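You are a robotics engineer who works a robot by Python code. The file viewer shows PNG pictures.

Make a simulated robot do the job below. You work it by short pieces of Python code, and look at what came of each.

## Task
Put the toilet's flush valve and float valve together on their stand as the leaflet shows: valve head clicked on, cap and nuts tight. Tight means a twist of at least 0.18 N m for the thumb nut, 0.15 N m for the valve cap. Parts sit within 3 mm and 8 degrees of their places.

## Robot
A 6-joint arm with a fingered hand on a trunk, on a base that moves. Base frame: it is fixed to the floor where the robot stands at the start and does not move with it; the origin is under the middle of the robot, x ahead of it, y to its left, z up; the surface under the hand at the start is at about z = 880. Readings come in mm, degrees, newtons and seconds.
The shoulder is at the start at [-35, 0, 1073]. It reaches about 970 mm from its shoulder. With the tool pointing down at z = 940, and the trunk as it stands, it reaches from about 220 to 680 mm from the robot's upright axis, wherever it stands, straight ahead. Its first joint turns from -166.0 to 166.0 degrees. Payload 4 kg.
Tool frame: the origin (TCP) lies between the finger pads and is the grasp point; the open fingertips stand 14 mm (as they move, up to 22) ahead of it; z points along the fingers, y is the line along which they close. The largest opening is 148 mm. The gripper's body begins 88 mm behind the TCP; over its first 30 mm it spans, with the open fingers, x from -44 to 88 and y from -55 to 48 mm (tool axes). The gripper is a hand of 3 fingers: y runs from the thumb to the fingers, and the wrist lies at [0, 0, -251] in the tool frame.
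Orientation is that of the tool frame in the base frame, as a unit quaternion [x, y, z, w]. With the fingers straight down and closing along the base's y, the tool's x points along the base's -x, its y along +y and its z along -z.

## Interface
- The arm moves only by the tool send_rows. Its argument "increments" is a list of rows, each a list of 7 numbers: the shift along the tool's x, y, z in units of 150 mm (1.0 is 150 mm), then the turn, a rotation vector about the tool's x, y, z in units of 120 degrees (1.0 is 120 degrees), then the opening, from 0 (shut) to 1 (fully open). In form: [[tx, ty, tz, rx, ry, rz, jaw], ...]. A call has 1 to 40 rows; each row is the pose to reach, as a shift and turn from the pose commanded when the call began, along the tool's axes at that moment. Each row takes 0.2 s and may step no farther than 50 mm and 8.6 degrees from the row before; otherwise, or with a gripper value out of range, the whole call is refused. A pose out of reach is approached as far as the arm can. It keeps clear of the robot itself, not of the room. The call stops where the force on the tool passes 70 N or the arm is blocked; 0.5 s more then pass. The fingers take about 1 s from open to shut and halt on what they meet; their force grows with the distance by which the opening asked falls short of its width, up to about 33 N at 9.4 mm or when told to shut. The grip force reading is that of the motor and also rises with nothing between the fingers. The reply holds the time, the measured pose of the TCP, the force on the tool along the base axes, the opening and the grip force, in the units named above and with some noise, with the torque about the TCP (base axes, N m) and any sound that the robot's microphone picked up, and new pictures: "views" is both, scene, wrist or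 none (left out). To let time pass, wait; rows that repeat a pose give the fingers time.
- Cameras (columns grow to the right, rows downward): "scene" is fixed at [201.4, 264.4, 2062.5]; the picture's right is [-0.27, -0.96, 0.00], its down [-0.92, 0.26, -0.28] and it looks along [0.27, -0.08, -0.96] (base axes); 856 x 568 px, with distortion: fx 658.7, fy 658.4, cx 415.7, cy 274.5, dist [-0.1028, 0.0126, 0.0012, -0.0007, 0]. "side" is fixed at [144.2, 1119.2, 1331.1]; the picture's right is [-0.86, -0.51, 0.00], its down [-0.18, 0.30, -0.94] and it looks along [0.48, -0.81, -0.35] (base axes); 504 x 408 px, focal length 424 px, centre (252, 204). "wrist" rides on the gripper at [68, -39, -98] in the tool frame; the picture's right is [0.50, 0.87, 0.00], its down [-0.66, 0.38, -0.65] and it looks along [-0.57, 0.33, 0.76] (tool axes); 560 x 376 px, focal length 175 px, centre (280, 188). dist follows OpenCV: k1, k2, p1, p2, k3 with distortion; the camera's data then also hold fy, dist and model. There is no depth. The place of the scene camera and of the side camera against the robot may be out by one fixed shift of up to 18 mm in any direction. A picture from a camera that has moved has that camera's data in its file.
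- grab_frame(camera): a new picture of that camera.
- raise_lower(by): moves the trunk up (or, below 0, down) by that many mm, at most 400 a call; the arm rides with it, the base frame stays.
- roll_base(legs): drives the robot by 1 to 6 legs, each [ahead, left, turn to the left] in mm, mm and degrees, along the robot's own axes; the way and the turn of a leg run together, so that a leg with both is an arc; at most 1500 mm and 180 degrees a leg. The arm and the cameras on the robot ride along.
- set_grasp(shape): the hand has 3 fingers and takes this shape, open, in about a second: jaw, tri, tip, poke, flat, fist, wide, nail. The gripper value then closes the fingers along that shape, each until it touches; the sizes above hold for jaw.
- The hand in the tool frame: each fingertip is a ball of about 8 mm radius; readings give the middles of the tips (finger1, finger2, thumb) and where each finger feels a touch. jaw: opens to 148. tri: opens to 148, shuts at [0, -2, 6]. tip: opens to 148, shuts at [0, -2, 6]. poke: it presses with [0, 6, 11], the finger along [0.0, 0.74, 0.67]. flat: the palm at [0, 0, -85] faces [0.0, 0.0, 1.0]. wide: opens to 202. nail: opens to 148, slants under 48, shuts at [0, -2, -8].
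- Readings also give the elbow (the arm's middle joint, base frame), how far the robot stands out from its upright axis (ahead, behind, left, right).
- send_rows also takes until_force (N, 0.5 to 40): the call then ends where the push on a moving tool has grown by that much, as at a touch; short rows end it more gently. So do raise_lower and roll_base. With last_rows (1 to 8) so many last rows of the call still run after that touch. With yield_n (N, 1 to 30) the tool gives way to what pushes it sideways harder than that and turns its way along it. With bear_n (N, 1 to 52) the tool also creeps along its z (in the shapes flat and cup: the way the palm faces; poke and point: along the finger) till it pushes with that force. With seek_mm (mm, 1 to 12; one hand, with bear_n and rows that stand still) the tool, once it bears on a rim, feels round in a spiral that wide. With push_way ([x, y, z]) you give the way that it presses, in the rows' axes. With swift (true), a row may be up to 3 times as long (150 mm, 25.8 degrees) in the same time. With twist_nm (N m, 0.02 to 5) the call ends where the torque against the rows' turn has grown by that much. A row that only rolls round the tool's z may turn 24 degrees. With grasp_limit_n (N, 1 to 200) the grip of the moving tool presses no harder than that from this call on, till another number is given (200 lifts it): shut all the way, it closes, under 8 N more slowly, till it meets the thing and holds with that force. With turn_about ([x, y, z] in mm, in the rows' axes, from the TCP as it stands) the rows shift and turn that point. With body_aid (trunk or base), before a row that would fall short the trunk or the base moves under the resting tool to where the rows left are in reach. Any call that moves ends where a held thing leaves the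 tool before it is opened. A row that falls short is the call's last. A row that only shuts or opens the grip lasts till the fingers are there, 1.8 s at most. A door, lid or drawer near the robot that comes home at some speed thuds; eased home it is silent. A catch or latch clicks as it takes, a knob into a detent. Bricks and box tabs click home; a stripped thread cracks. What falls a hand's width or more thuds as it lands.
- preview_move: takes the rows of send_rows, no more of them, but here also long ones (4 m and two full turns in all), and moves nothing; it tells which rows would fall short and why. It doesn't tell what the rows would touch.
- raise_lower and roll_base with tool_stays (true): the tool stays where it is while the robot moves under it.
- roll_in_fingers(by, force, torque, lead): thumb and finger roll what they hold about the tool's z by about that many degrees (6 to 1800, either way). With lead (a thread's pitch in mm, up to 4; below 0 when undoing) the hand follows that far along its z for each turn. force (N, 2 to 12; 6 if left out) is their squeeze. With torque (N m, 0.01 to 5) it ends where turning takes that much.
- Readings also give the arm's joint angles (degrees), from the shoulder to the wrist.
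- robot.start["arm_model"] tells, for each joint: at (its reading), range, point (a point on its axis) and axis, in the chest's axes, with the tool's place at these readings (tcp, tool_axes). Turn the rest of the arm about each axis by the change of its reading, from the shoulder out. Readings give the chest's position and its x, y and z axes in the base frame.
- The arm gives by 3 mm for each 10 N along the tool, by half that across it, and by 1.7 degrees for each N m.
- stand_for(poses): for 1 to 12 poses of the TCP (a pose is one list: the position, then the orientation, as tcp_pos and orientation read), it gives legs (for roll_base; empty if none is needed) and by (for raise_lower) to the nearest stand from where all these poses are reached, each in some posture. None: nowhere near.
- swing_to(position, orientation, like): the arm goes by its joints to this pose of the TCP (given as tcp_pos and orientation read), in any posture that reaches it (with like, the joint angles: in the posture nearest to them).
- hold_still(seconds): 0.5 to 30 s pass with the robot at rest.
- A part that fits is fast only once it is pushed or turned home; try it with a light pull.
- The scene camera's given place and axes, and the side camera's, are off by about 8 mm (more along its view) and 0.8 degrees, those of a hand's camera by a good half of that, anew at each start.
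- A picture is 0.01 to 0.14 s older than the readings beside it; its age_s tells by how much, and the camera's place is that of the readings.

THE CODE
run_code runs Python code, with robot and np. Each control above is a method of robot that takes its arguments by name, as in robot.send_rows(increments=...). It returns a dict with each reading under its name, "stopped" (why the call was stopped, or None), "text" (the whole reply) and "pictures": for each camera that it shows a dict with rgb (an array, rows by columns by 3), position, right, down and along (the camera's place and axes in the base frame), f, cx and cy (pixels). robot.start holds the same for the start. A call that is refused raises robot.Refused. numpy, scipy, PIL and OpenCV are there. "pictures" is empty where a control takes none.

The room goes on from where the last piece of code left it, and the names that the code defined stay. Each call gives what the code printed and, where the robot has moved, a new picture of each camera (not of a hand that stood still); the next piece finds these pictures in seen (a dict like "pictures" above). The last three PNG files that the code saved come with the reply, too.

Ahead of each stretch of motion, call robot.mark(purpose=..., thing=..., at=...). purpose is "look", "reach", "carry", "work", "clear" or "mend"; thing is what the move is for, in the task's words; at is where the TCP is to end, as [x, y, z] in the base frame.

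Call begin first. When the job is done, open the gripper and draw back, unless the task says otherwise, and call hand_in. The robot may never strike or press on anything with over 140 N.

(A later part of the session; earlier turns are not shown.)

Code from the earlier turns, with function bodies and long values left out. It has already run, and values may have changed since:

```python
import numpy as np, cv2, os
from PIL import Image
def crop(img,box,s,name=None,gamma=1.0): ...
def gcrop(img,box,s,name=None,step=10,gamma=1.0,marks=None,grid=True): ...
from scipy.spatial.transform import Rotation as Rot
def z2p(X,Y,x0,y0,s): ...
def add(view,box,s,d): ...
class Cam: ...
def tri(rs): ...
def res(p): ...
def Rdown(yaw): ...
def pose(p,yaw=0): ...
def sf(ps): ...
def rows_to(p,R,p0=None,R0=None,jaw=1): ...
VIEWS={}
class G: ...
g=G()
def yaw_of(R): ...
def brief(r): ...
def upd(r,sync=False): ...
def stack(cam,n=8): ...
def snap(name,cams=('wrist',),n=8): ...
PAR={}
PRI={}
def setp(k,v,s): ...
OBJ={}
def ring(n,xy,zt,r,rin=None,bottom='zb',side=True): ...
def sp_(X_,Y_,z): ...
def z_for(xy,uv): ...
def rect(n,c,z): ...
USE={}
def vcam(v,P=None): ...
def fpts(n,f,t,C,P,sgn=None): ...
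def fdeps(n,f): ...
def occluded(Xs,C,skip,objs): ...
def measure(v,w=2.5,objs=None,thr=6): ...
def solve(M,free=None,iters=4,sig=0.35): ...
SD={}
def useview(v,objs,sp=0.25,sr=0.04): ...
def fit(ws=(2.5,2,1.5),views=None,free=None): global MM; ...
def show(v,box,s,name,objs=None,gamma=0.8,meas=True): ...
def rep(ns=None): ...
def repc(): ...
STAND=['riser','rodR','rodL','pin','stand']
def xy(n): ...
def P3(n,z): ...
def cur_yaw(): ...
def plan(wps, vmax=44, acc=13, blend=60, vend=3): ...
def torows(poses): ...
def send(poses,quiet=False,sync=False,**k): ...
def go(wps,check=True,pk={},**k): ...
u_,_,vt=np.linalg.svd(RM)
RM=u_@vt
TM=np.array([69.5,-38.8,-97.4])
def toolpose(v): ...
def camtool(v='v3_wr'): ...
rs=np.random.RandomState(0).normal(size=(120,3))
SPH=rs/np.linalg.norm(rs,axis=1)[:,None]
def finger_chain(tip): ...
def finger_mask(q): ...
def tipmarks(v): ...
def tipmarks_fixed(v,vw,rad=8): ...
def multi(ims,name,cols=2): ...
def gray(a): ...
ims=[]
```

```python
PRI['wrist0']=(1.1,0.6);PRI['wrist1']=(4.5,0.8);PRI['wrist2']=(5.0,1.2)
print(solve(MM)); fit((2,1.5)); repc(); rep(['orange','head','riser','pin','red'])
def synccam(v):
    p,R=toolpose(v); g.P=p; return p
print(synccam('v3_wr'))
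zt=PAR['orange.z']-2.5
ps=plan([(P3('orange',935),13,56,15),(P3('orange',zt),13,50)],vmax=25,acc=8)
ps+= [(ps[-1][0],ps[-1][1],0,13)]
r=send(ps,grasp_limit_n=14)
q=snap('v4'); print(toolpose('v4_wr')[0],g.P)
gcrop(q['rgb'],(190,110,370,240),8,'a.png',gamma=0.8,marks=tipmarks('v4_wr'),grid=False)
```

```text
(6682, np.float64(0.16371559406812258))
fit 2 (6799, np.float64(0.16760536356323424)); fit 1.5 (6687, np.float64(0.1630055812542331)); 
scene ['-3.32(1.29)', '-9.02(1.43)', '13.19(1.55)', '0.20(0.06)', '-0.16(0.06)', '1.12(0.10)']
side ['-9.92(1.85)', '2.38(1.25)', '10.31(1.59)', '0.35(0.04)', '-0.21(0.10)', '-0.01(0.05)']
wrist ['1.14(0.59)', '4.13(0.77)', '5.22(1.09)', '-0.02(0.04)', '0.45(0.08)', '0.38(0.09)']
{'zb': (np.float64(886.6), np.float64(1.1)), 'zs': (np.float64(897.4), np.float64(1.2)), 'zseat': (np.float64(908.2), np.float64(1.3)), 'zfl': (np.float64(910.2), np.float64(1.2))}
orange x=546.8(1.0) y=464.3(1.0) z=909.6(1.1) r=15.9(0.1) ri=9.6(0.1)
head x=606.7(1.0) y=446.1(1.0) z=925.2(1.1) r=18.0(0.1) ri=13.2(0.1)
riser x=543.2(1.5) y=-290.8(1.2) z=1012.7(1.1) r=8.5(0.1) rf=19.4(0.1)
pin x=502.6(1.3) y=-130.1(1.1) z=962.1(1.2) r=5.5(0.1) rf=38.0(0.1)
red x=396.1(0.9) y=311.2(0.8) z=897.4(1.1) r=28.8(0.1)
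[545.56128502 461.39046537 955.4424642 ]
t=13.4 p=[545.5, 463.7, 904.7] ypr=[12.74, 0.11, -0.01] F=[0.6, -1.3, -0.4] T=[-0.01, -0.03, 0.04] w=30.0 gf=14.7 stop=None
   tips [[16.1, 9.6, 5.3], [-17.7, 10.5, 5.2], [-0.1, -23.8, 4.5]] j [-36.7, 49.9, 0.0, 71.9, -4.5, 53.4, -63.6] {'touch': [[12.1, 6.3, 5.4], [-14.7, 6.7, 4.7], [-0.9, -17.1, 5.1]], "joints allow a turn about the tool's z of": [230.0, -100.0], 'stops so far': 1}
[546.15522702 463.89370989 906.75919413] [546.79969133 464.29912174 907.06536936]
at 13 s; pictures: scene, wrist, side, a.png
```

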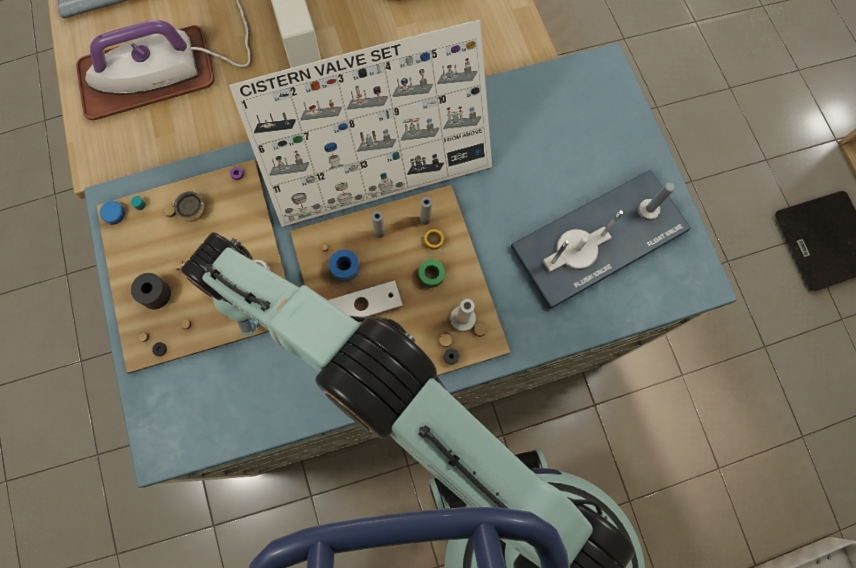

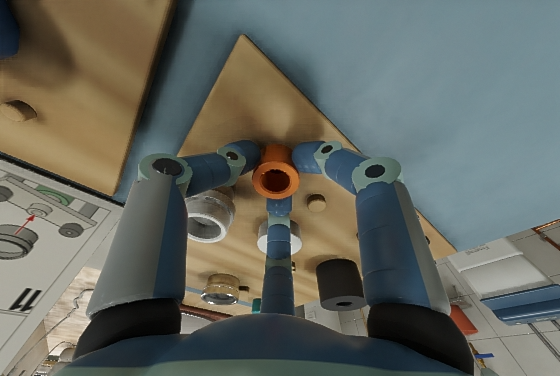

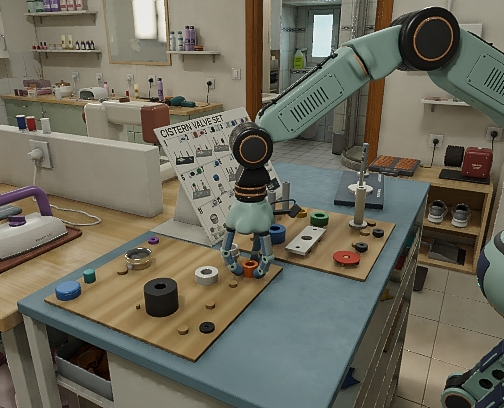

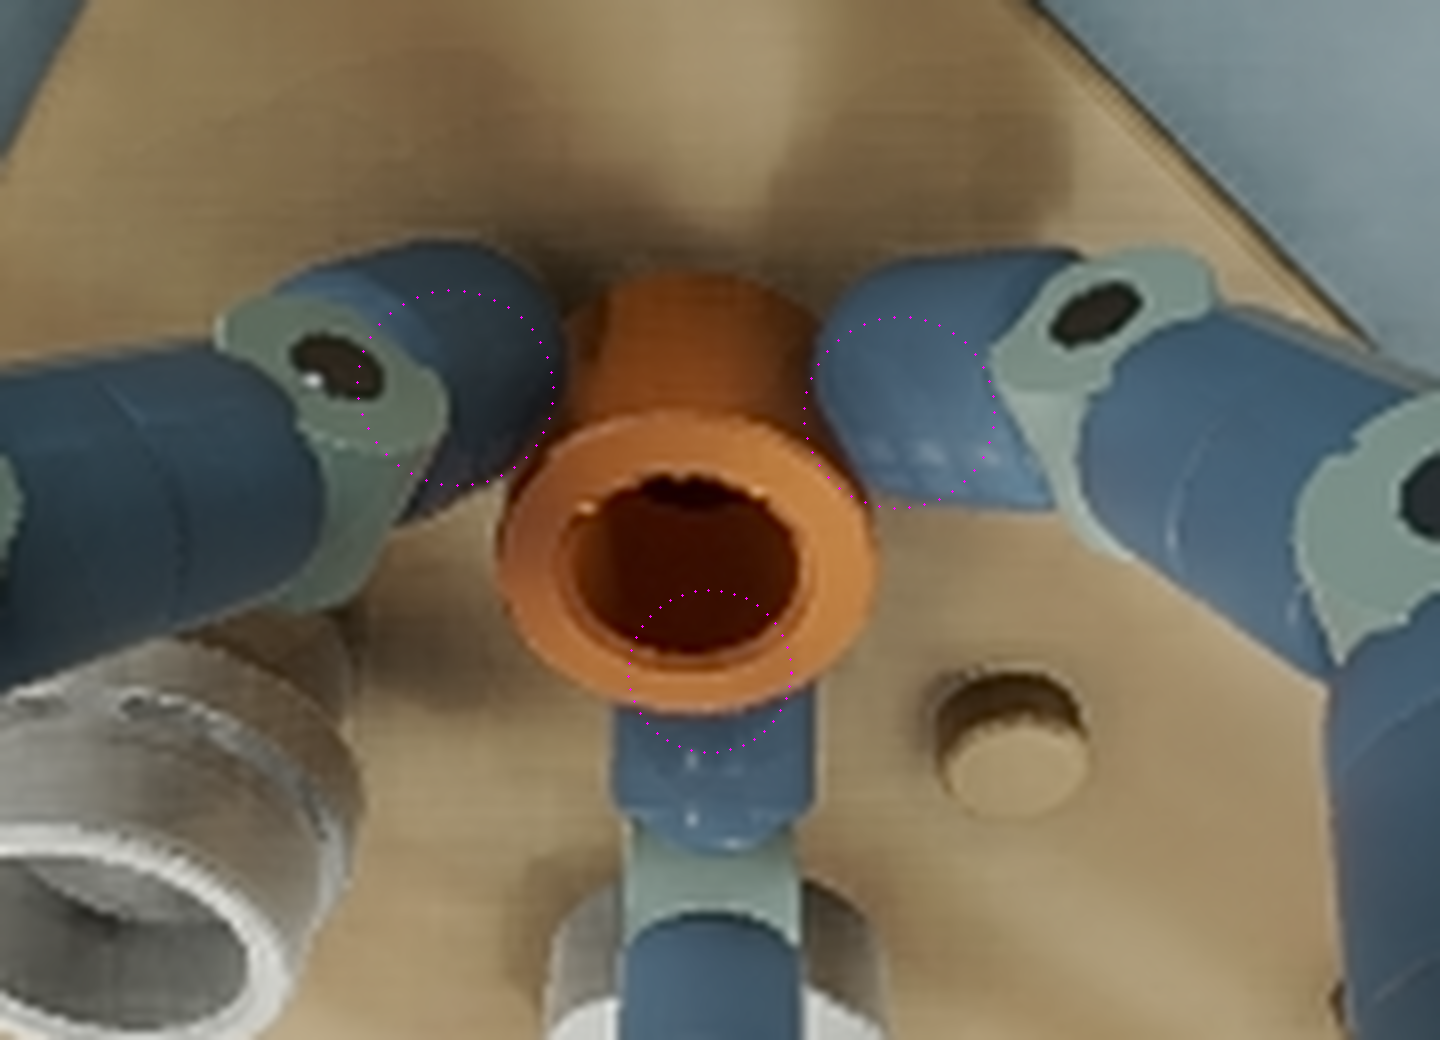

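```python
def tipcircle(r=None):
    T=np.array((r or g.r)['fingertips']); A=2*(T[1:,:2]-T[0,:2]); b=(T[1:,:2]**2).sum(1)-(T[0,:2]**2).sum(); c=np.linalg.solve(A,b)
    return np.r_[c,T[:,2].mean()],np.linalg.norm(T[0,:2]-c)
_fp=fpts; _fd=fdeps
def fpts(n,f,t,C,P,sgn=None):
    Xs=_fp(n,f,t,C,P)
    if n+'.tx' in P:
        o_=np.array([P[n+'.x'],P[n+'.y'],P[n+'.z']]); d=Xs-o_
        if n+'.dz' in P: d=d  # heights are absolute; dz shifts the whole body
        Rt=Rot.from_rotvec(np.radians([-P[n+'.ty'],P[n+'.tx'],0])).as_matrix()
        Xs=o_+d@Rt.T+[0,0,P.get(n+'.dz',0)]
    return Xs
def fdeps(n,f): return _fd(n,f)+([n+'.tx',n+'.ty',n+'.dz'] if n+'.tx' in PAR else [])
SPEC={}  # name -> features with depths below the top
def spec_ring(n,h=None):
    h=h or PAR[n+'.z']-PAR['zb']; r=PAR[n+'.r']; F=[('circ',0,r,'all'),('circ',h,r,'near'),('sil',h,0,r)]
    if n+'.ri' in PAR: F.append(('circ',0,PAR[n+'.ri'],'all'))
    SPEC[n]=dict(F=F,h=h)
def bodyfit(v,name,top,sz=0.4,st=3,ws=(4,3,2,1.5),sxy=5,nomask=False,tilt0=(0,0),free_r=0,quiet=False):
    # fit a (possibly tilted) round body, given its top centre in the base frame as a first guess
    n='H'
    for k in [k for k in PAR if k.startswith('H.')]: del PAR[k]
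    setp('H.x',top[0],sxy);setp('H.y',top[1],sxy);setp('H.z',top[2],1);setp('H.dz',0,sz);setp('H.tx',tilt0[0],st);setp('H.ty',tilt0[1],st)
    F=[];fr={'H.x','H.y','H.dz','H.tx','H.ty'}
    def zz(d): k=f'H.z{d:.2f}'; setp(k,top[2]-d,1); return k
    def rr(r):
        k=f'H.r{r:.2f}'; setp(k,r,free_r or 1)
        if free_r: fr.add(k)
        return k
    for f in SPEC[name]['F']:
        F.append(('circ',zz(f[1]),rr(f[2]),f[3]) if f[0]=='circ' else ('sil',zz(f[1]),zz(f[2]),rr(f[3])))
    OBJ['H']=dict(F=F,solid=[]); q=VIEWS[v]; pres=q.get('present'); q['present']=[]; mk=finger_mask(q)
    q['mask']=held_mask(q) if not nomask else mk*0
    global MH
    for w in ws:
        MH=measure(v,w,['H']); e=solve(MH,lambda k:k in fr,iters=3)
    q['mask']=mk
    if pres is None: q.pop('present')
    else: q['present']=pres
    T=np.array([PAR['H.x'],PAR['H.y'],PAR['H.z']+PAR['H.dz']]); ax=Rot.from_rotvec(np.radians([-PAR['H.ty'],PAR['H.tx'],0])).apply([0,0,1])
    B=T-ax*SPEC[name]['h']; out=dict(T=T,B=B,ax=ax,tilt=np.array([PAR['H.tx'],PAR['H.ty']]))
    if q['cam']=='wrist':
        p,R=toolpose(v); out.update(Tt=R.inv().apply(T-p),Bt=R.inv().apply(B-p))
    if not quiet: print(name,e,'top',np.round(T,2),'bottom',np.round(B,2),'tilt',np.round(out['tilt'],1),'sd',[round(SD[k],2) for k in('H.x','H.y','H.dz','H.tx','H.ty')],'tool T,B',np.round(out.get('Tt',0),2),np.round(out.get('Bt',0),2),{k:round(PAR[k],2) for k in fr if k.startswith('H.r')})
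    return out
def held_mask(q):
    # only the two near fingertips can hide a held part
    H,W=q['rgb'].shape[:2]; m=np.zeros((H,W),np.uint8)
    if q['cam']!='wrist': return m
    c=camtool()
    for tip in (q['r']['fingertips'][0],q['r']['fingertips'][2]):
        pts=finger_chain(tip)
        for s in np.linspace(0,1,6):
            cv2.fillConvexPoly(m,cv2.convexHull(c.proj(pts[0]+(pts[1]-pts[0])*s+(9+3*s)*SPH).astype(np.int32)),1)
    return m
def showH(v,name,objs=(),box=(220,110,340,230),s=10,gamma=0.8):
    global MM
    M0=MM; MM=[m for m in M0 if m['n'] in objs]+MH; show(v,box,s,name,objs=['H']+list(objs),gamma=gamma); MM=M0
for v in VIEWS: VIEWS[v].pop('mask',None)
useview('v4_wr',['head','wring','bfloat','LB','RB'],sp=0.6,sr=0.06); VIEWS['v4_wr']['present']=['orange','head','wring','bfloat']
fit((2.5,1.5)); repc(); print(np.round([PAR[f'v4_wr{i}'] for i in range(6)],2))
spec_ring('orange'); print(tipcircle())
H=bodyfit('v4_wr','orange',P3('orange',PAR['orange.z'])); showH('v4_wr','a.png')
synccam('v4_wr')
robot.mark(purpose='carry',thing='orange collar onto the riser',at=[543,-291,937])
go([(np.r_[g.P[:2],1085],10,0,110),(P3('riser',1100),-60,0,40),(P3('riser',1078),-60,0)])
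q=snap('v5',('wrist','scene','side')); print(toolpose('v5_wr')[0],g.P)
```

```text
fit 2.5 (7010, np.float64(0.1734845356082057)); fit 1.5 (6877, np.float64(0.16372947552296635)); 
scene ['-3.32(1.28)', '-9.01(1.42)', '13.90(1.40)', '0.19(0.06)', '-0.17(0.06)', '1.08(0.09)']
side ['-10.24(1.61)', '1.51(1.21)', '11.37(1.34)', '0.37(0.04)', '-0.24(0.09)', '-0.02(0.04)']
wrist ['1.20(0.59)', '4.08(0.77)', '5.30(1.09)', '0.00(0.04)', '0.49(0.07)', '0.37(0.08)']
{'zb': (np.float64(887.1), np.float64(1.0)), 'zs': (np.float64(897.9), np.float64(1.1)), 'zseat': (np.float64(908.8), np.float64(1.2)), 'zfl': (np.float64(910.7), np.float64(1.1))}
[ 0.35 -0.55  0.49 -0.01  0.    0.03]
(array([-1.13863139, -2.66749016,  5.        ]), np.float64(21.158018036589446))
orange (129, np.float64(0.24133569609797453)) top [547.2  463.11 910.3 ] bottom [547.1  463.48 887.29] tilt [ 0.3 -0.9] sd [np.float64(0.16), np.float64(0.13), np.float64(0.25), np.float64(0.53), np.float64(0.58)] tool T,B [-1.11 -1.24 -4.29] [-1.12 -0.86 18.72] {}
t=18.9 p=[541.9, -288.6, 1076.6] ypr=[-59.75, 0.26, 0.01] F=[0.7, -0.3, -0.4] T=[0.0, 0.02, -0.02] w=29.2 gf=14.1 stop=None
   tips [[15.5, 8.7, 4.9], [-19.5, 9.8, 5.3], [0.2, -21.9, 5.1]] j [38.4, 38.9, 0.0, 63.3, 3.8, 73.2, -69.6] {'touch': [[11.7, 5.9, 5.1], [-15.2, 7.4, 4.7], [-0.9, -16.8, 4.9]], "joints allow a turn about the tool's z of": [240.0, -100.0], 'stops so far': 1}
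[ 541.89842144 -290.28400806 1076.29412148] [ 542.8160978  -290.35820461 1078.        ]
at 19 s; pictures: scene, wrist, side, a.png
```

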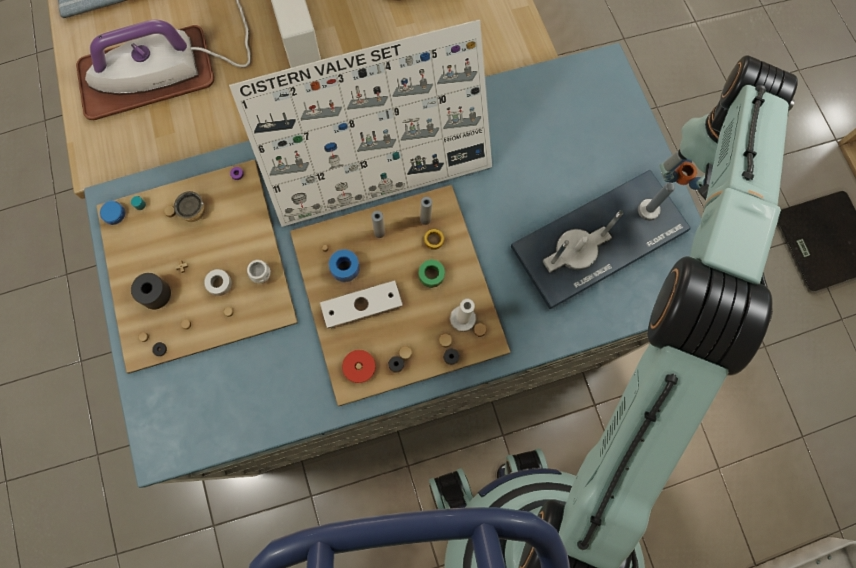

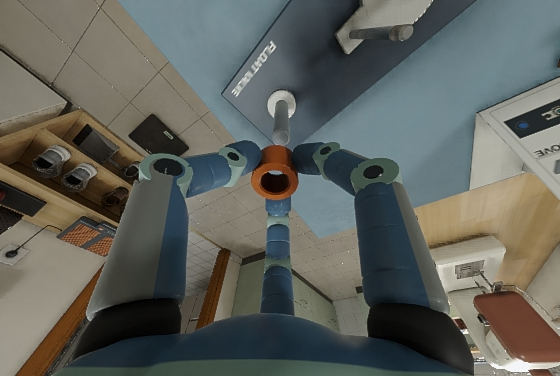

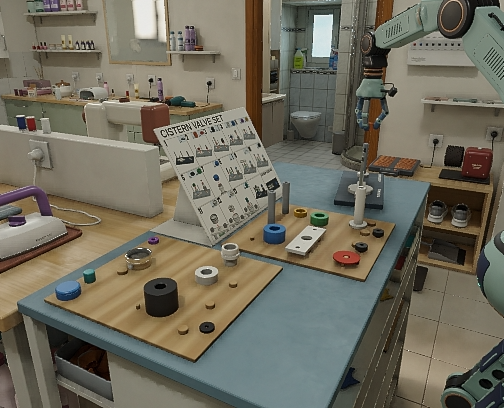

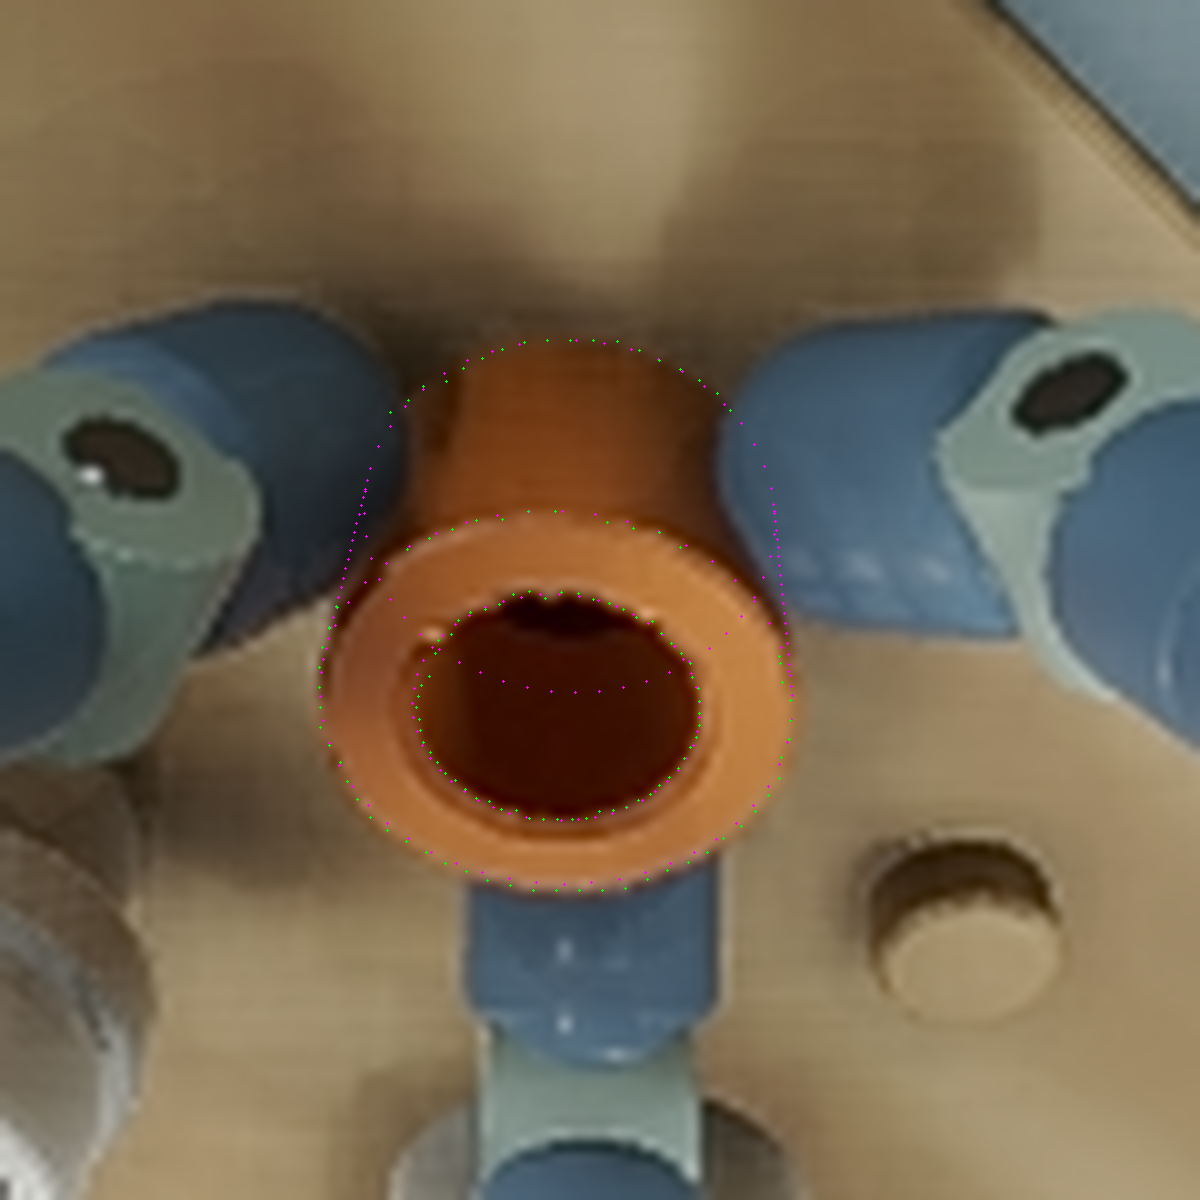

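```python
def maskH(v,grow=2):
    c=vcam(v); pts=np.concatenate([c.proj(fpts('H',f,np.linspace(0,6.28,30),c.C,PAR)) for f in OBJ['H']['F'] if f[0]=='circ'])
    h=cv2.convexHull(pts.astype(np.float32))[:,0]; m=h.mean(0); h=m+(h-m)*(1+grow/np.linalg.norm(h-m,axis=1))[:,None]
    VIEWS[v]['polys']=[h]; VIEWS[v].pop('mask',None)
def heldfit(v,name,Tt,**k):
    p,R=toolpose(v); return bodyfit(v,name,p+R.apply(Tt),**k)
useview('v5_wr',STAND,sp=0.6,sr=0.06)
H=heldfit('v5_wr','orange',H['Tt']); maskH('v5_wr')
fit((4,3,2,1.5)); repc(); rep(STAND); print(np.round([PAR[f'v5_wr{i}'] for i in range(6)],2))
H=heldfit('v5_wr','orange',H['Tt'])
showH('v5_wr','a.png',STAND,box=(220,70,340,210),s=9)
show('v5_wr',(300,0,480,80),8,'b.png')
gcrop(VIEWS['v5_wr']['rgb'],(240,80,320,160),14,'c.png',grid=False,gamma=0.7)
```

```text
orange (124, np.float64(0.2607864467558706)) top [ 541.69 -292.61 1080.95] bottom [ 542.04 -292.37 1057.94] tilt [-0.9 -0.6] sd [np.float64(0.15), np.float64(0.11), np.float64(0.22), np.float64(0.4), np.float64(0.5)] tool T,B [-1.9  -1.37 -4.65] [-1.9  -0.88 18.36] {}
fit 4 (7241, np.float64(0.19448391147376226)); fit 3 (7256, np.float64(0.18431146710878316)); fit 2 (7232, np.float64(0.1741054615218624)); fit 1.5 (7095, np.float64(0.16715986884685952)); 
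scene ['-3.72(1.20)', '-8.67(1.30)', '14.27(1.21)', '0.16(0.06)', '-0.16(0.05)', '1.11(0.07)']
side ['-9.63(1.43)', '1.53(1.18)', '11.24(1.33)', '0.38(0.04)', '-0.16(0.07)', '-0.02(0.04)']
wrist ['1.12(0.51)', '4.39(0.68)', '5.78(0.88)', '0.01(0.04)', '0.48(0.06)', '0.38(0.06)']
{'zb': (np.float64(886.9), np.float64(1.0)), 'zs': (np.float64(897.4), np.float64(1.1)), 'zseat': (np.float64(909.1), np.float64(1.1)), 'zfl': (np.float64(910.3), np.float64(1.1))}
riser x=543.9(0.9) y=-290.1(0.7) z=1012.8(1.1) r=8.6(0.1) rf=19.4(0.1)
rodR x=516.9(0.8) y=-183.1(0.7) z=1023.7(1.0) r=3.8(0.0)
rodL x=489.6(0.7) y=-76.0(0.7) z=1024.7(1.2) r=3.5(0.1)
pin x=503.1(0.8) y=-129.3(0.6) z=962.6(1.1) r=5.4(0.1) rf=37.9(0.1)
stand x=517.6(1.5) y=-187.5(4.8) a=14.3(0.1) u=70.0(0.2) v=160.8(4.9)
[-0.21  0.52 -0.57  0.01  0.04 -0.07]
orange (126, np.float64(0.2585724247851874)) top [ 541.87 -293.12 1081.82] bottom [ 542.3  -292.91 1058.81] tilt [-1.1 -0.5] sd [np.float64(0.15), np.float64(0.11), np.float64(0.22), np.float64(0.41), np.float64(0.5)] tool T,B [-2.25 -1.23 -4.75] [-2.31 -0.7  18.26] {}
at 19 s; pictures: a.png, b.png, c.png
```

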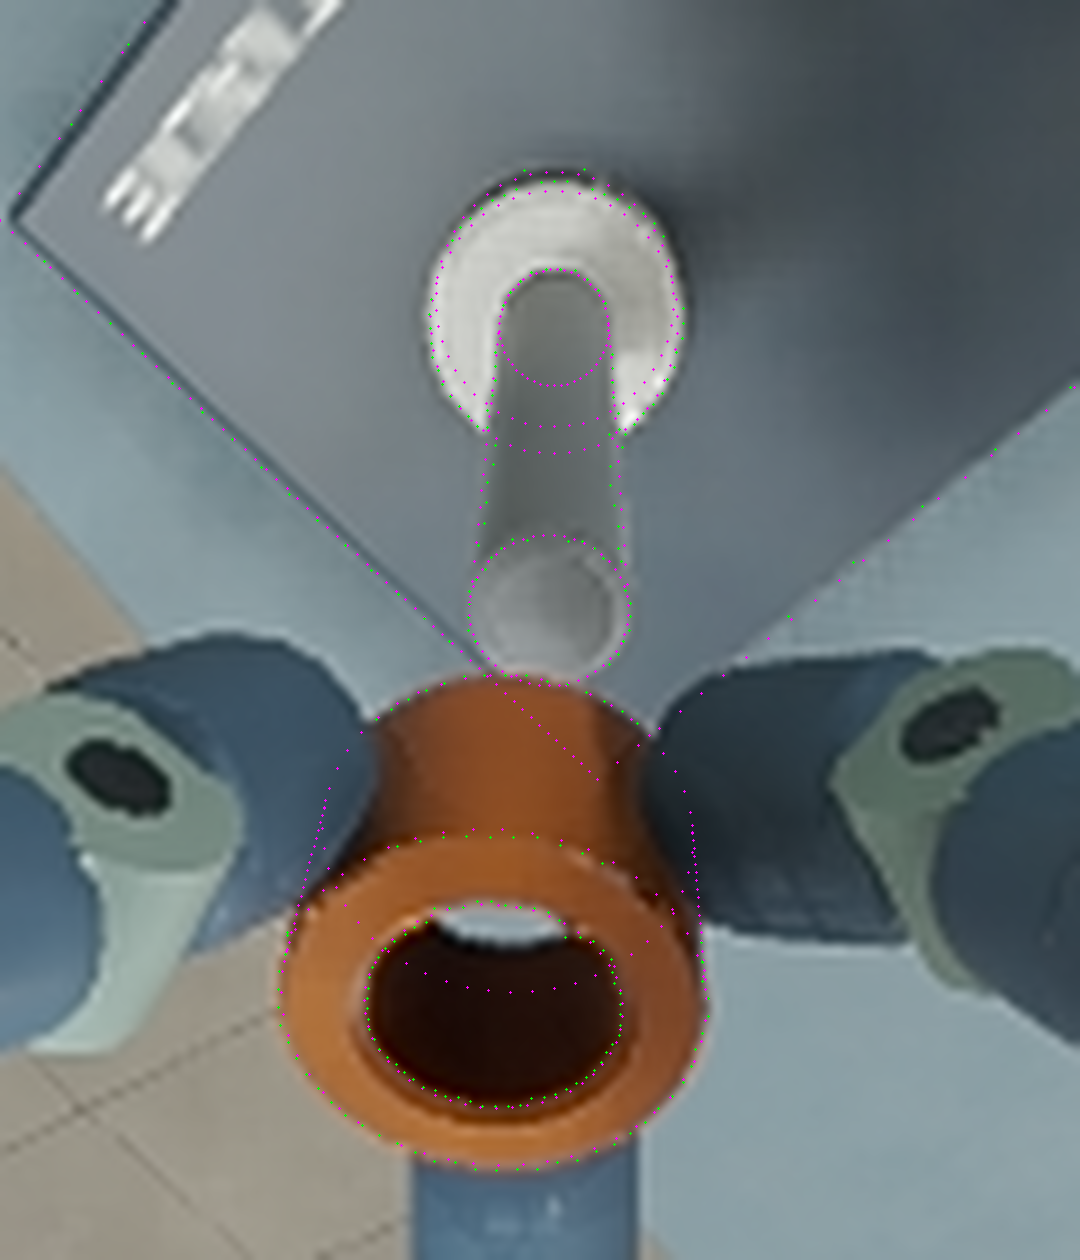

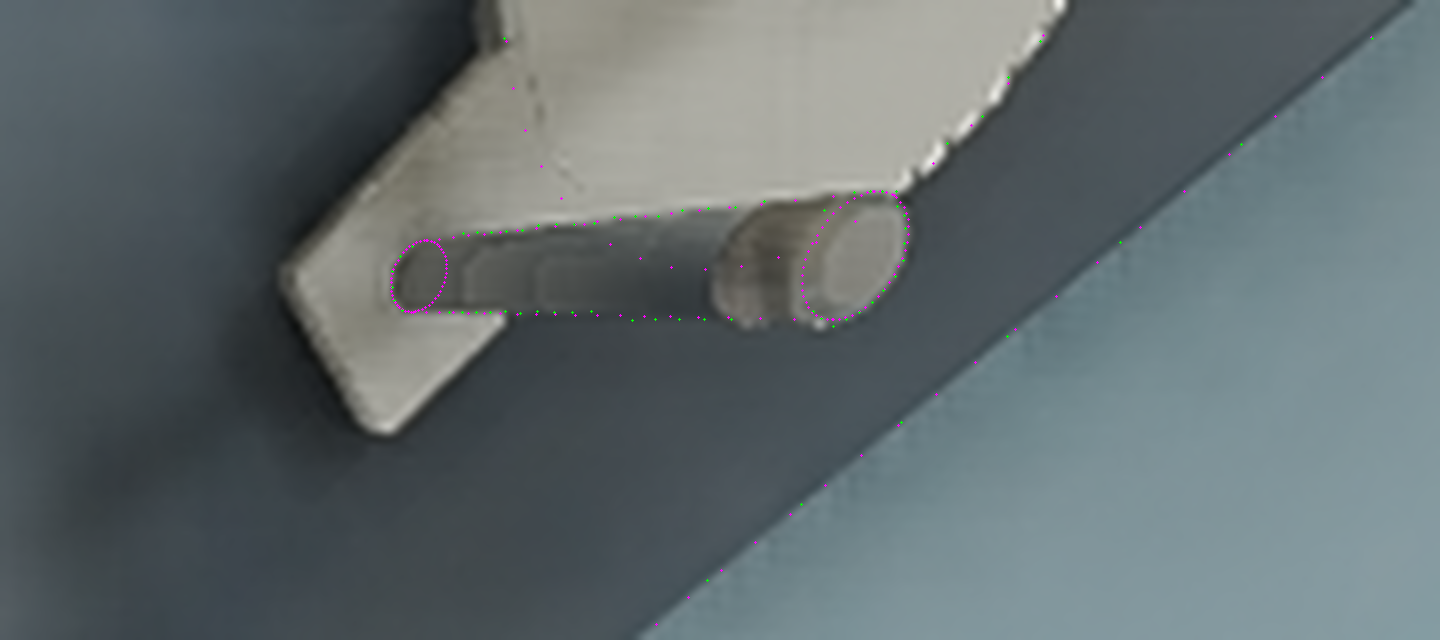

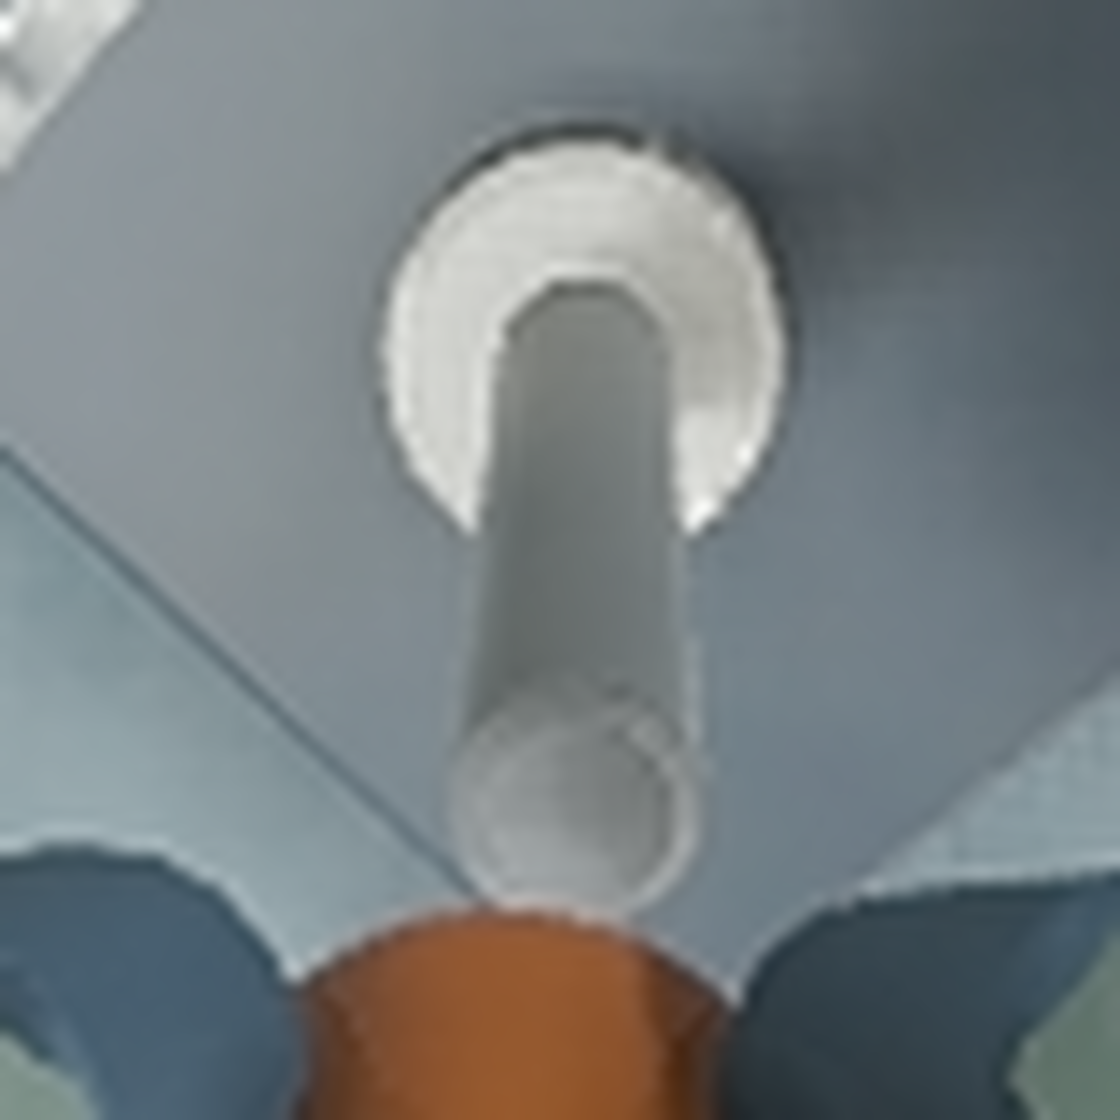

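```python
def line(pts,jaw=None,step=5):
    # evenly stepped rows through the points (for guarded moves)
    out=[]; a=g.P; jaw=g.jaw if jaw is None else jaw
    for b in pts:
        b=np.array(b,float); n=max(1,int(np.ceil(np.linalg.norm(b-a)/step)))
        out+=[(a+(b-a)*(i+1)/n,g.R,jaw,g.yaw) for i in range(n)]; a=b
    return out
p=synccam('v5_wr'); off=p-H['B']
tgt=lambda zbot: P3('riser',zbot)+off
r=send(line([tgt(1035),tgt(1000)]),until_force=4)
q=snap('v6'); print(toolpose('v6_wr')[0],g.P)
```

```text
t=21.6 p=[543.8, -285.6, 1018.7] ypr=[-59.75, 0.26, 0.01] F=[-0.5, -0.2, -0.2] T=[-0.03, 0.0, -0.02] w=29.5 gf=13.8 stop=None
   tips [[15.5, 9.9, 4.9], [-18.5, 9.9, 4.4], [0.2, -21.9, 5.1]] j [37.7, 41.8, 0.0, 67.8, 3.9, 65.9, -69.5] {'touch': [[11.5, 6.0, 4.7], [-13.8, 7.1, 4.9], [-0.8, -17.3, 4.7]], "joints allow a turn about the tool's z of": [240.0, -100.0], 'stops so far': 1}
[ 543.05221395 -289.47858528 1018.80097631] [ 543.40247099 -287.79434576 1018.26075129]
at 22 s; pictures: scene, wrist, side
```

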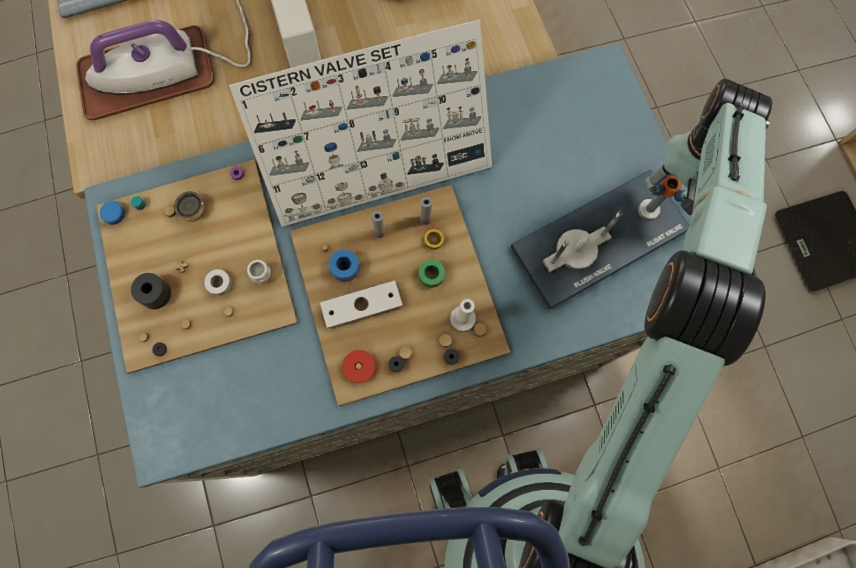

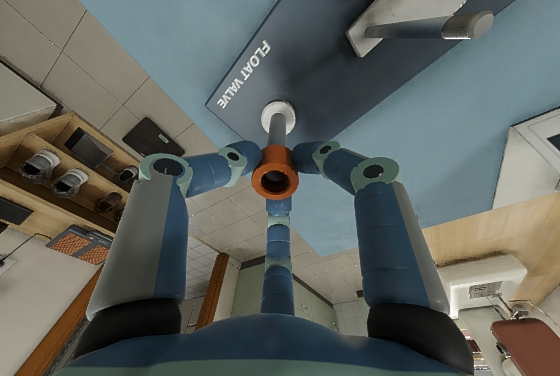

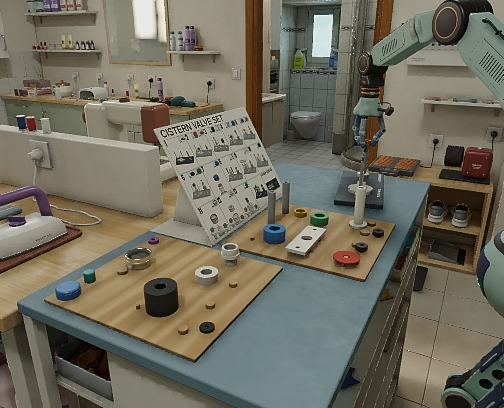

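```python
def useview(v,objs,sp=1.0,sr=0.08):
    USE[v]=list(objs)
    if VIEWS[v]['cam']=='wrist':
        for i in range(6):
            if f'{v}{i}' not in PAR: setp(f'{v}{i}',0,sp if i<3 else sr)
for v in [v for v in USE if v.endswith('wr')]:
    for i in range(6): PRI[f'{v}{i}']=(0,1.0 if i<3 else 0.08)
Tt=H['Tt']
VIEWS['v6_wr']['polys']=VIEWS['v5_wr']['polys']
useview('v6_wr',STAND); fit((4,3,2,1.5)); repc(); rep(STAND)
for v in [v for v in USE if v.endswith('wr')]: print(v,np.round([PAR[f'{v}{i}'] for i in range(6)],2),np.round(toolpose(v)[0],1),VIEWS[v]['r']['tcp_pos'],np.round(yaw_of(toolpose(v)[1]),2))
H=heldfit('v6_wr','orange',Tt); print(g.P)
showH('v6_wr','a.png',STAND,box=(220,70,340,210),s=9)
```

```text
fit 4 (7443, np.float64(0.19987704163285872)); fit 3 (7427, np.float64(0.18954523779827157)); fit 2 (7368, np.float64(0.17673092450839867)); fit 1.5 (7257, np.float64(0.17069273723916348)); 
scene ['-3.47(1.28)', '-9.12(1.36)', '13.70(1.51)', '0.20(0.06)', '-0.17(0.05)', '1.06(0.09)']
side ['-10.02(1.86)', '1.62(1.25)', '11.02(1.75)', '0.38(0.04)', '-0.21(0.09)', '-0.03(0.04)']
wrist ['1.16(0.54)', '4.18(0.71)', '5.39(0.94)', '0.01(0.04)', '0.49(0.07)', '0.33(0.08)']
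{'zb': (np.float64(886.8), np.float64(1.1)), 'zs': (np.float64(897.6), np.float64(1.2)), 'zseat': (np.float64(909.1), np.float64(1.2)), 'zfl': (np.float64(910.4), np.float64(1.2))}
riser x=542.9(1.0) y=-290.5(0.9) z=1013.1(1.1) r=8.6(0.1) rf=19.5(0.1)
rodR x=516.0(0.9) y=-183.3(0.8) z=1024.6(1.1) r=3.7(0.0)
rodL x=488.9(0.9) y=-76.3(0.7) z=1024.8(1.2) r=3.5(0.1)
pin x=502.3(0.9) y=-129.7(0.7) z=962.6(1.2) r=5.4(0.1) rf=37.9(0.1)
stand x=516.8(1.5) y=-187.7(4.9) a=14.2(0.1) u=69.8(0.2) v=160.9(4.9)
v0_wr [-0.47 -0.1  -0.91 -0.02  0.04  0.04] [ 329.4  101.9 1204.4] [330.7, 102.4, 1203.5] [-0.02 -0.06 -0.04]
v1_wr [ 0.32  0.37  0.45 -0.06 -0.03  0.04] [ 329.6  101.8 1272.7] [329.0, 102.4, 1273.1] [-0.05 -0.03 -0.07]
v2_wr [ 0.39 -0.02  0.1   0.01 -0.01 -0.06] [ 388.5  192.5 1274.5] [388.4, 192.4, 1274.4] [-0.01 -0.19  0.01]
v3_wr [-0.49 -0.28  0.17  0.03 -0.01  0.05] [545.8 461.1 955.6] [545.8, 459.3, 956.0] [12.82  0.15 -0.04]
v4_wr [ 0.5  -0.74  0.71 -0.01  0.03  0.06] [545.8 464.1 905.7] [545.5, 463.7, 904.7] [12.85  0.02 -0.03]
v5_wr [-0.7   0.46 -0.86 -0.    0.12 -0.04] [ 541.2 -291.  1077.2] [541.9, -288.6, 1076.6] [-59.74   0.21  -0.07]
v6_wr [ 0.62 -0.19  0.6   0.05 -0.12 -0.08] [ 543.8 -288.9 1018.3] [543.8, -285.6, 1018.7] [-5.966e+01  8.000e-02  5.000e-02]
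orange (126, np.float64(0.2432880315599904)) top [ 543.57 -291.11 1023.15] bottom [ 543.7  -290.97 1000.14] tilt [-0.3 -0.4] sd [np.float64(0.15), np.float64(0.11), np.float64(0.22), np.float64(0.4), np.float64(0.49)] tool T,B [-1.82 -1.32 -4.87] [-1.8  -1.11 18.15] {}
[ 543.40247099 -287.79434576 1018.26075129]
at 22 s; pictures: a.png
```

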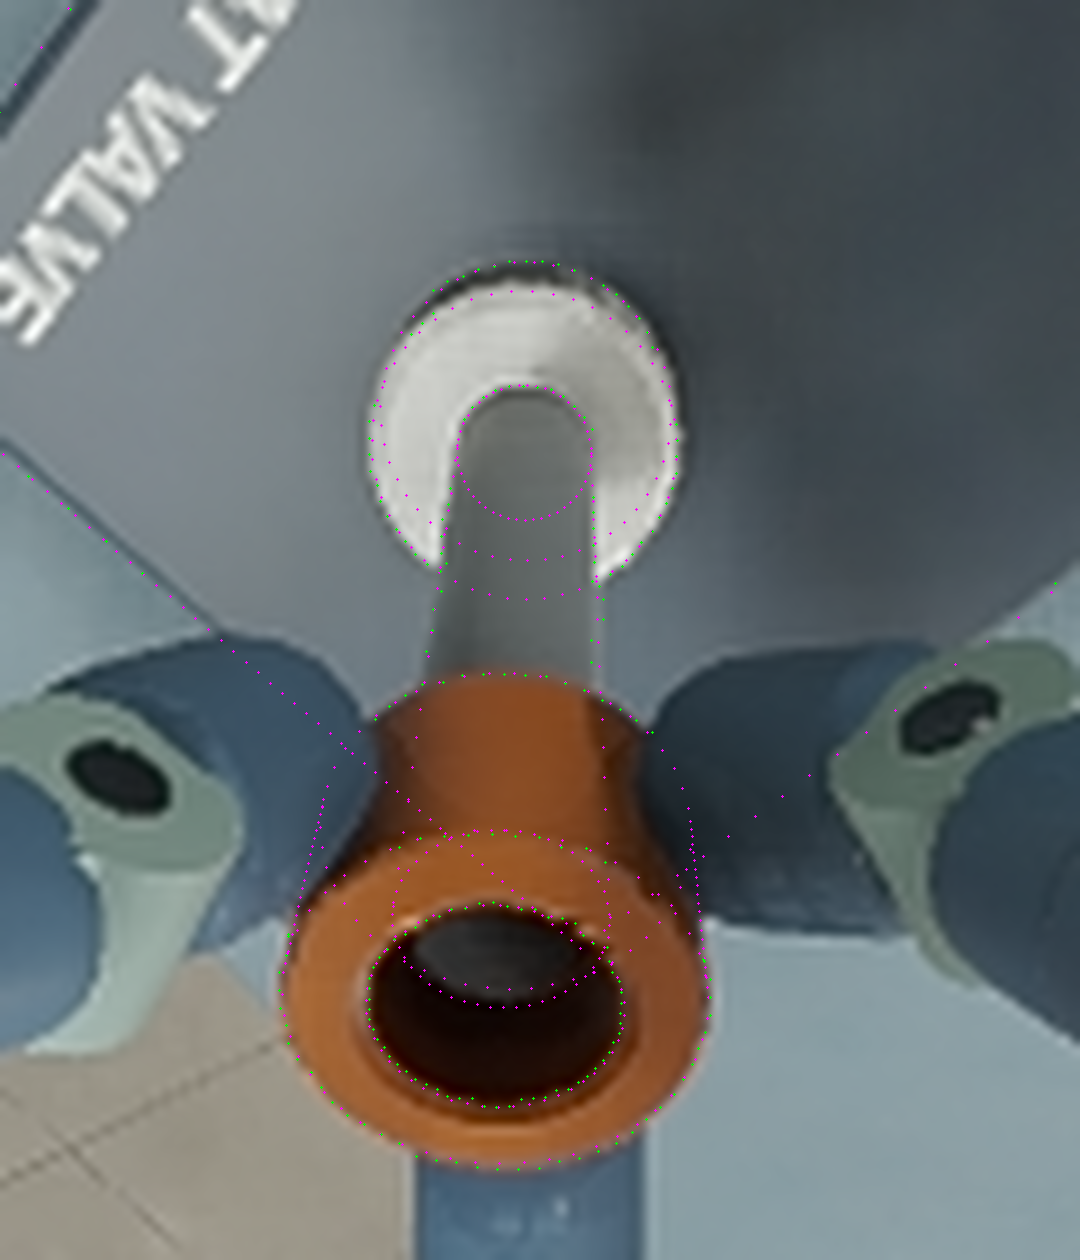

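```python
OBJ['riser']['F']=[f for f in OBJ['riser']['F'] if 'riser.rf' not in f]+[('circ','zfl','riser.rf','all')]
p=synccam('v6_wr')
robot.mark(purpose='carry',thing='orange collar down the riser',at=[543,-289,934])
e=np.r_[p[:2]+(xy('riser')-H['B'][:2])*0.6,934]
ps=plan([(e,-60,0)],vmax=18,acc=6); ps+=[(e,ps[-1][1],48/148,-60)]
r=send(ps)
```

```text
t=24.2 p=[543.2, -287.6, 935.9] ypr=[-59.75, 0.21, -0.14] F=[0.5, -0.1, -0.8] T=[-0.02, 0.01, 0.01] w=49.1 gf=0.1 stop=None
   tips [[27.2, 16.2, 5.8], [-27.0, 15.7, 6.6], [0.4, -32.1, 5.8]] j [37.3, 47.6, 0.0, 71.3, 4.2, 56.4, -69.8] {"joints allow a turn about the tool's z of": [240.0, -100.0], 'stops so far': 1}
at 24 s; pictures: scene, wrist, side
```

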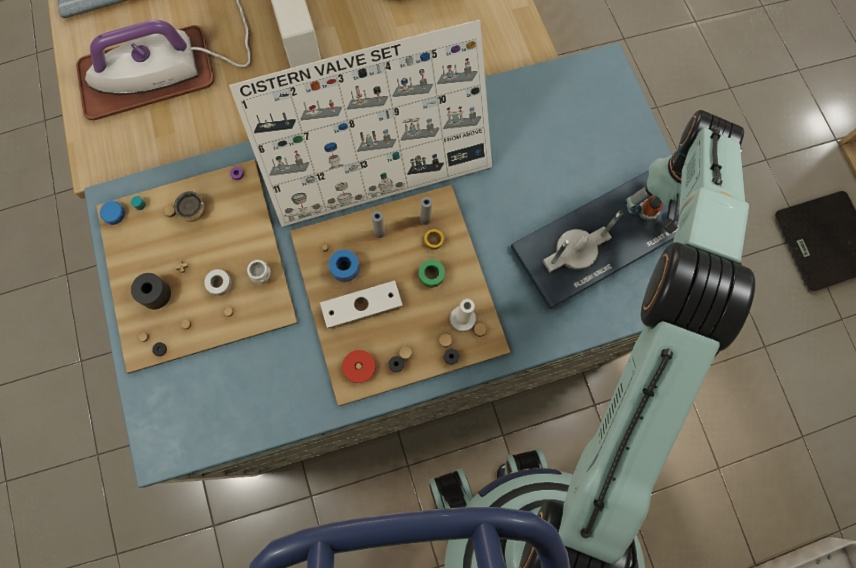

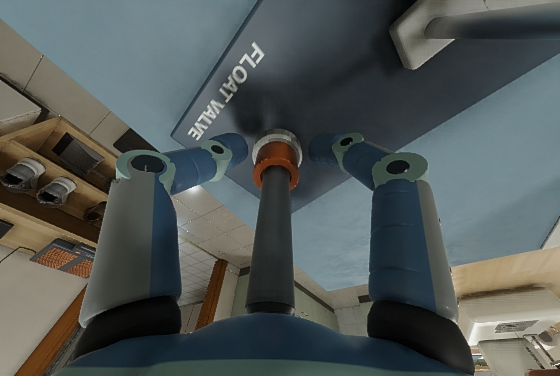

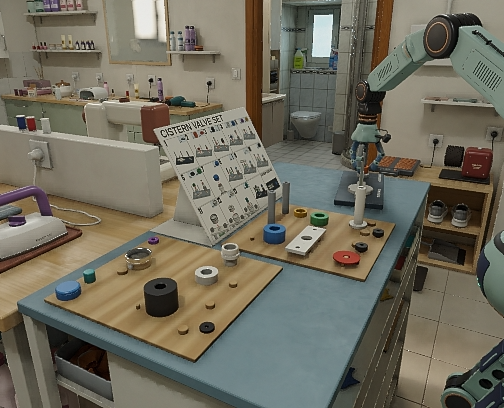

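```python
q=snap('v7')
robot.mark(purpose='reach',thing='red seal of the flush valve',at=[396,311,902])
go([(np.r_[g.P[:2],1075],-60,52,42),([415,230,1060],-60,76,80),(P3('red',990),-60,78,30),(P3('red',945),-60,78)])
q=snap('v8',('wrist','side')); print(toolpose('v8_wr')[0],g.P)
gcrop(q['rgb'],(190,70,370,220),8,'a.png',gamma=0.7,grid=False)
gcrop(VIEWS['v0_si']['rgb'],(325,235,375,275),24,'b.png',gamma=0.7,grid=False)
```

```text
t=29.0 p=[394.5, 312.7, 945.3] ypr=[-60.1, 0.16, -0.04] F=[-0.8, 0.1, 0.1] T=[0.02, 0.0, -0.01] w=76.9 gf=0.2 stop=None
   tips [[39.9, 22.8, 6.6], [-39.8, 23.2, 5.9], [0.1, -45.8, 5.9]] j [-32.8, 21.2, 0.0, 120.9, -6.0, 33.0, 7.8] {"joints allow a turn about the tool's z of": [160.0, -180.0], 'stops so far': 1}
[394.13608052 313.42216825 946.35622038] [396.41124825 311.15740765 945.        ]
at 29 s; pictures: scene, wrist, side, a.png, b.png
```

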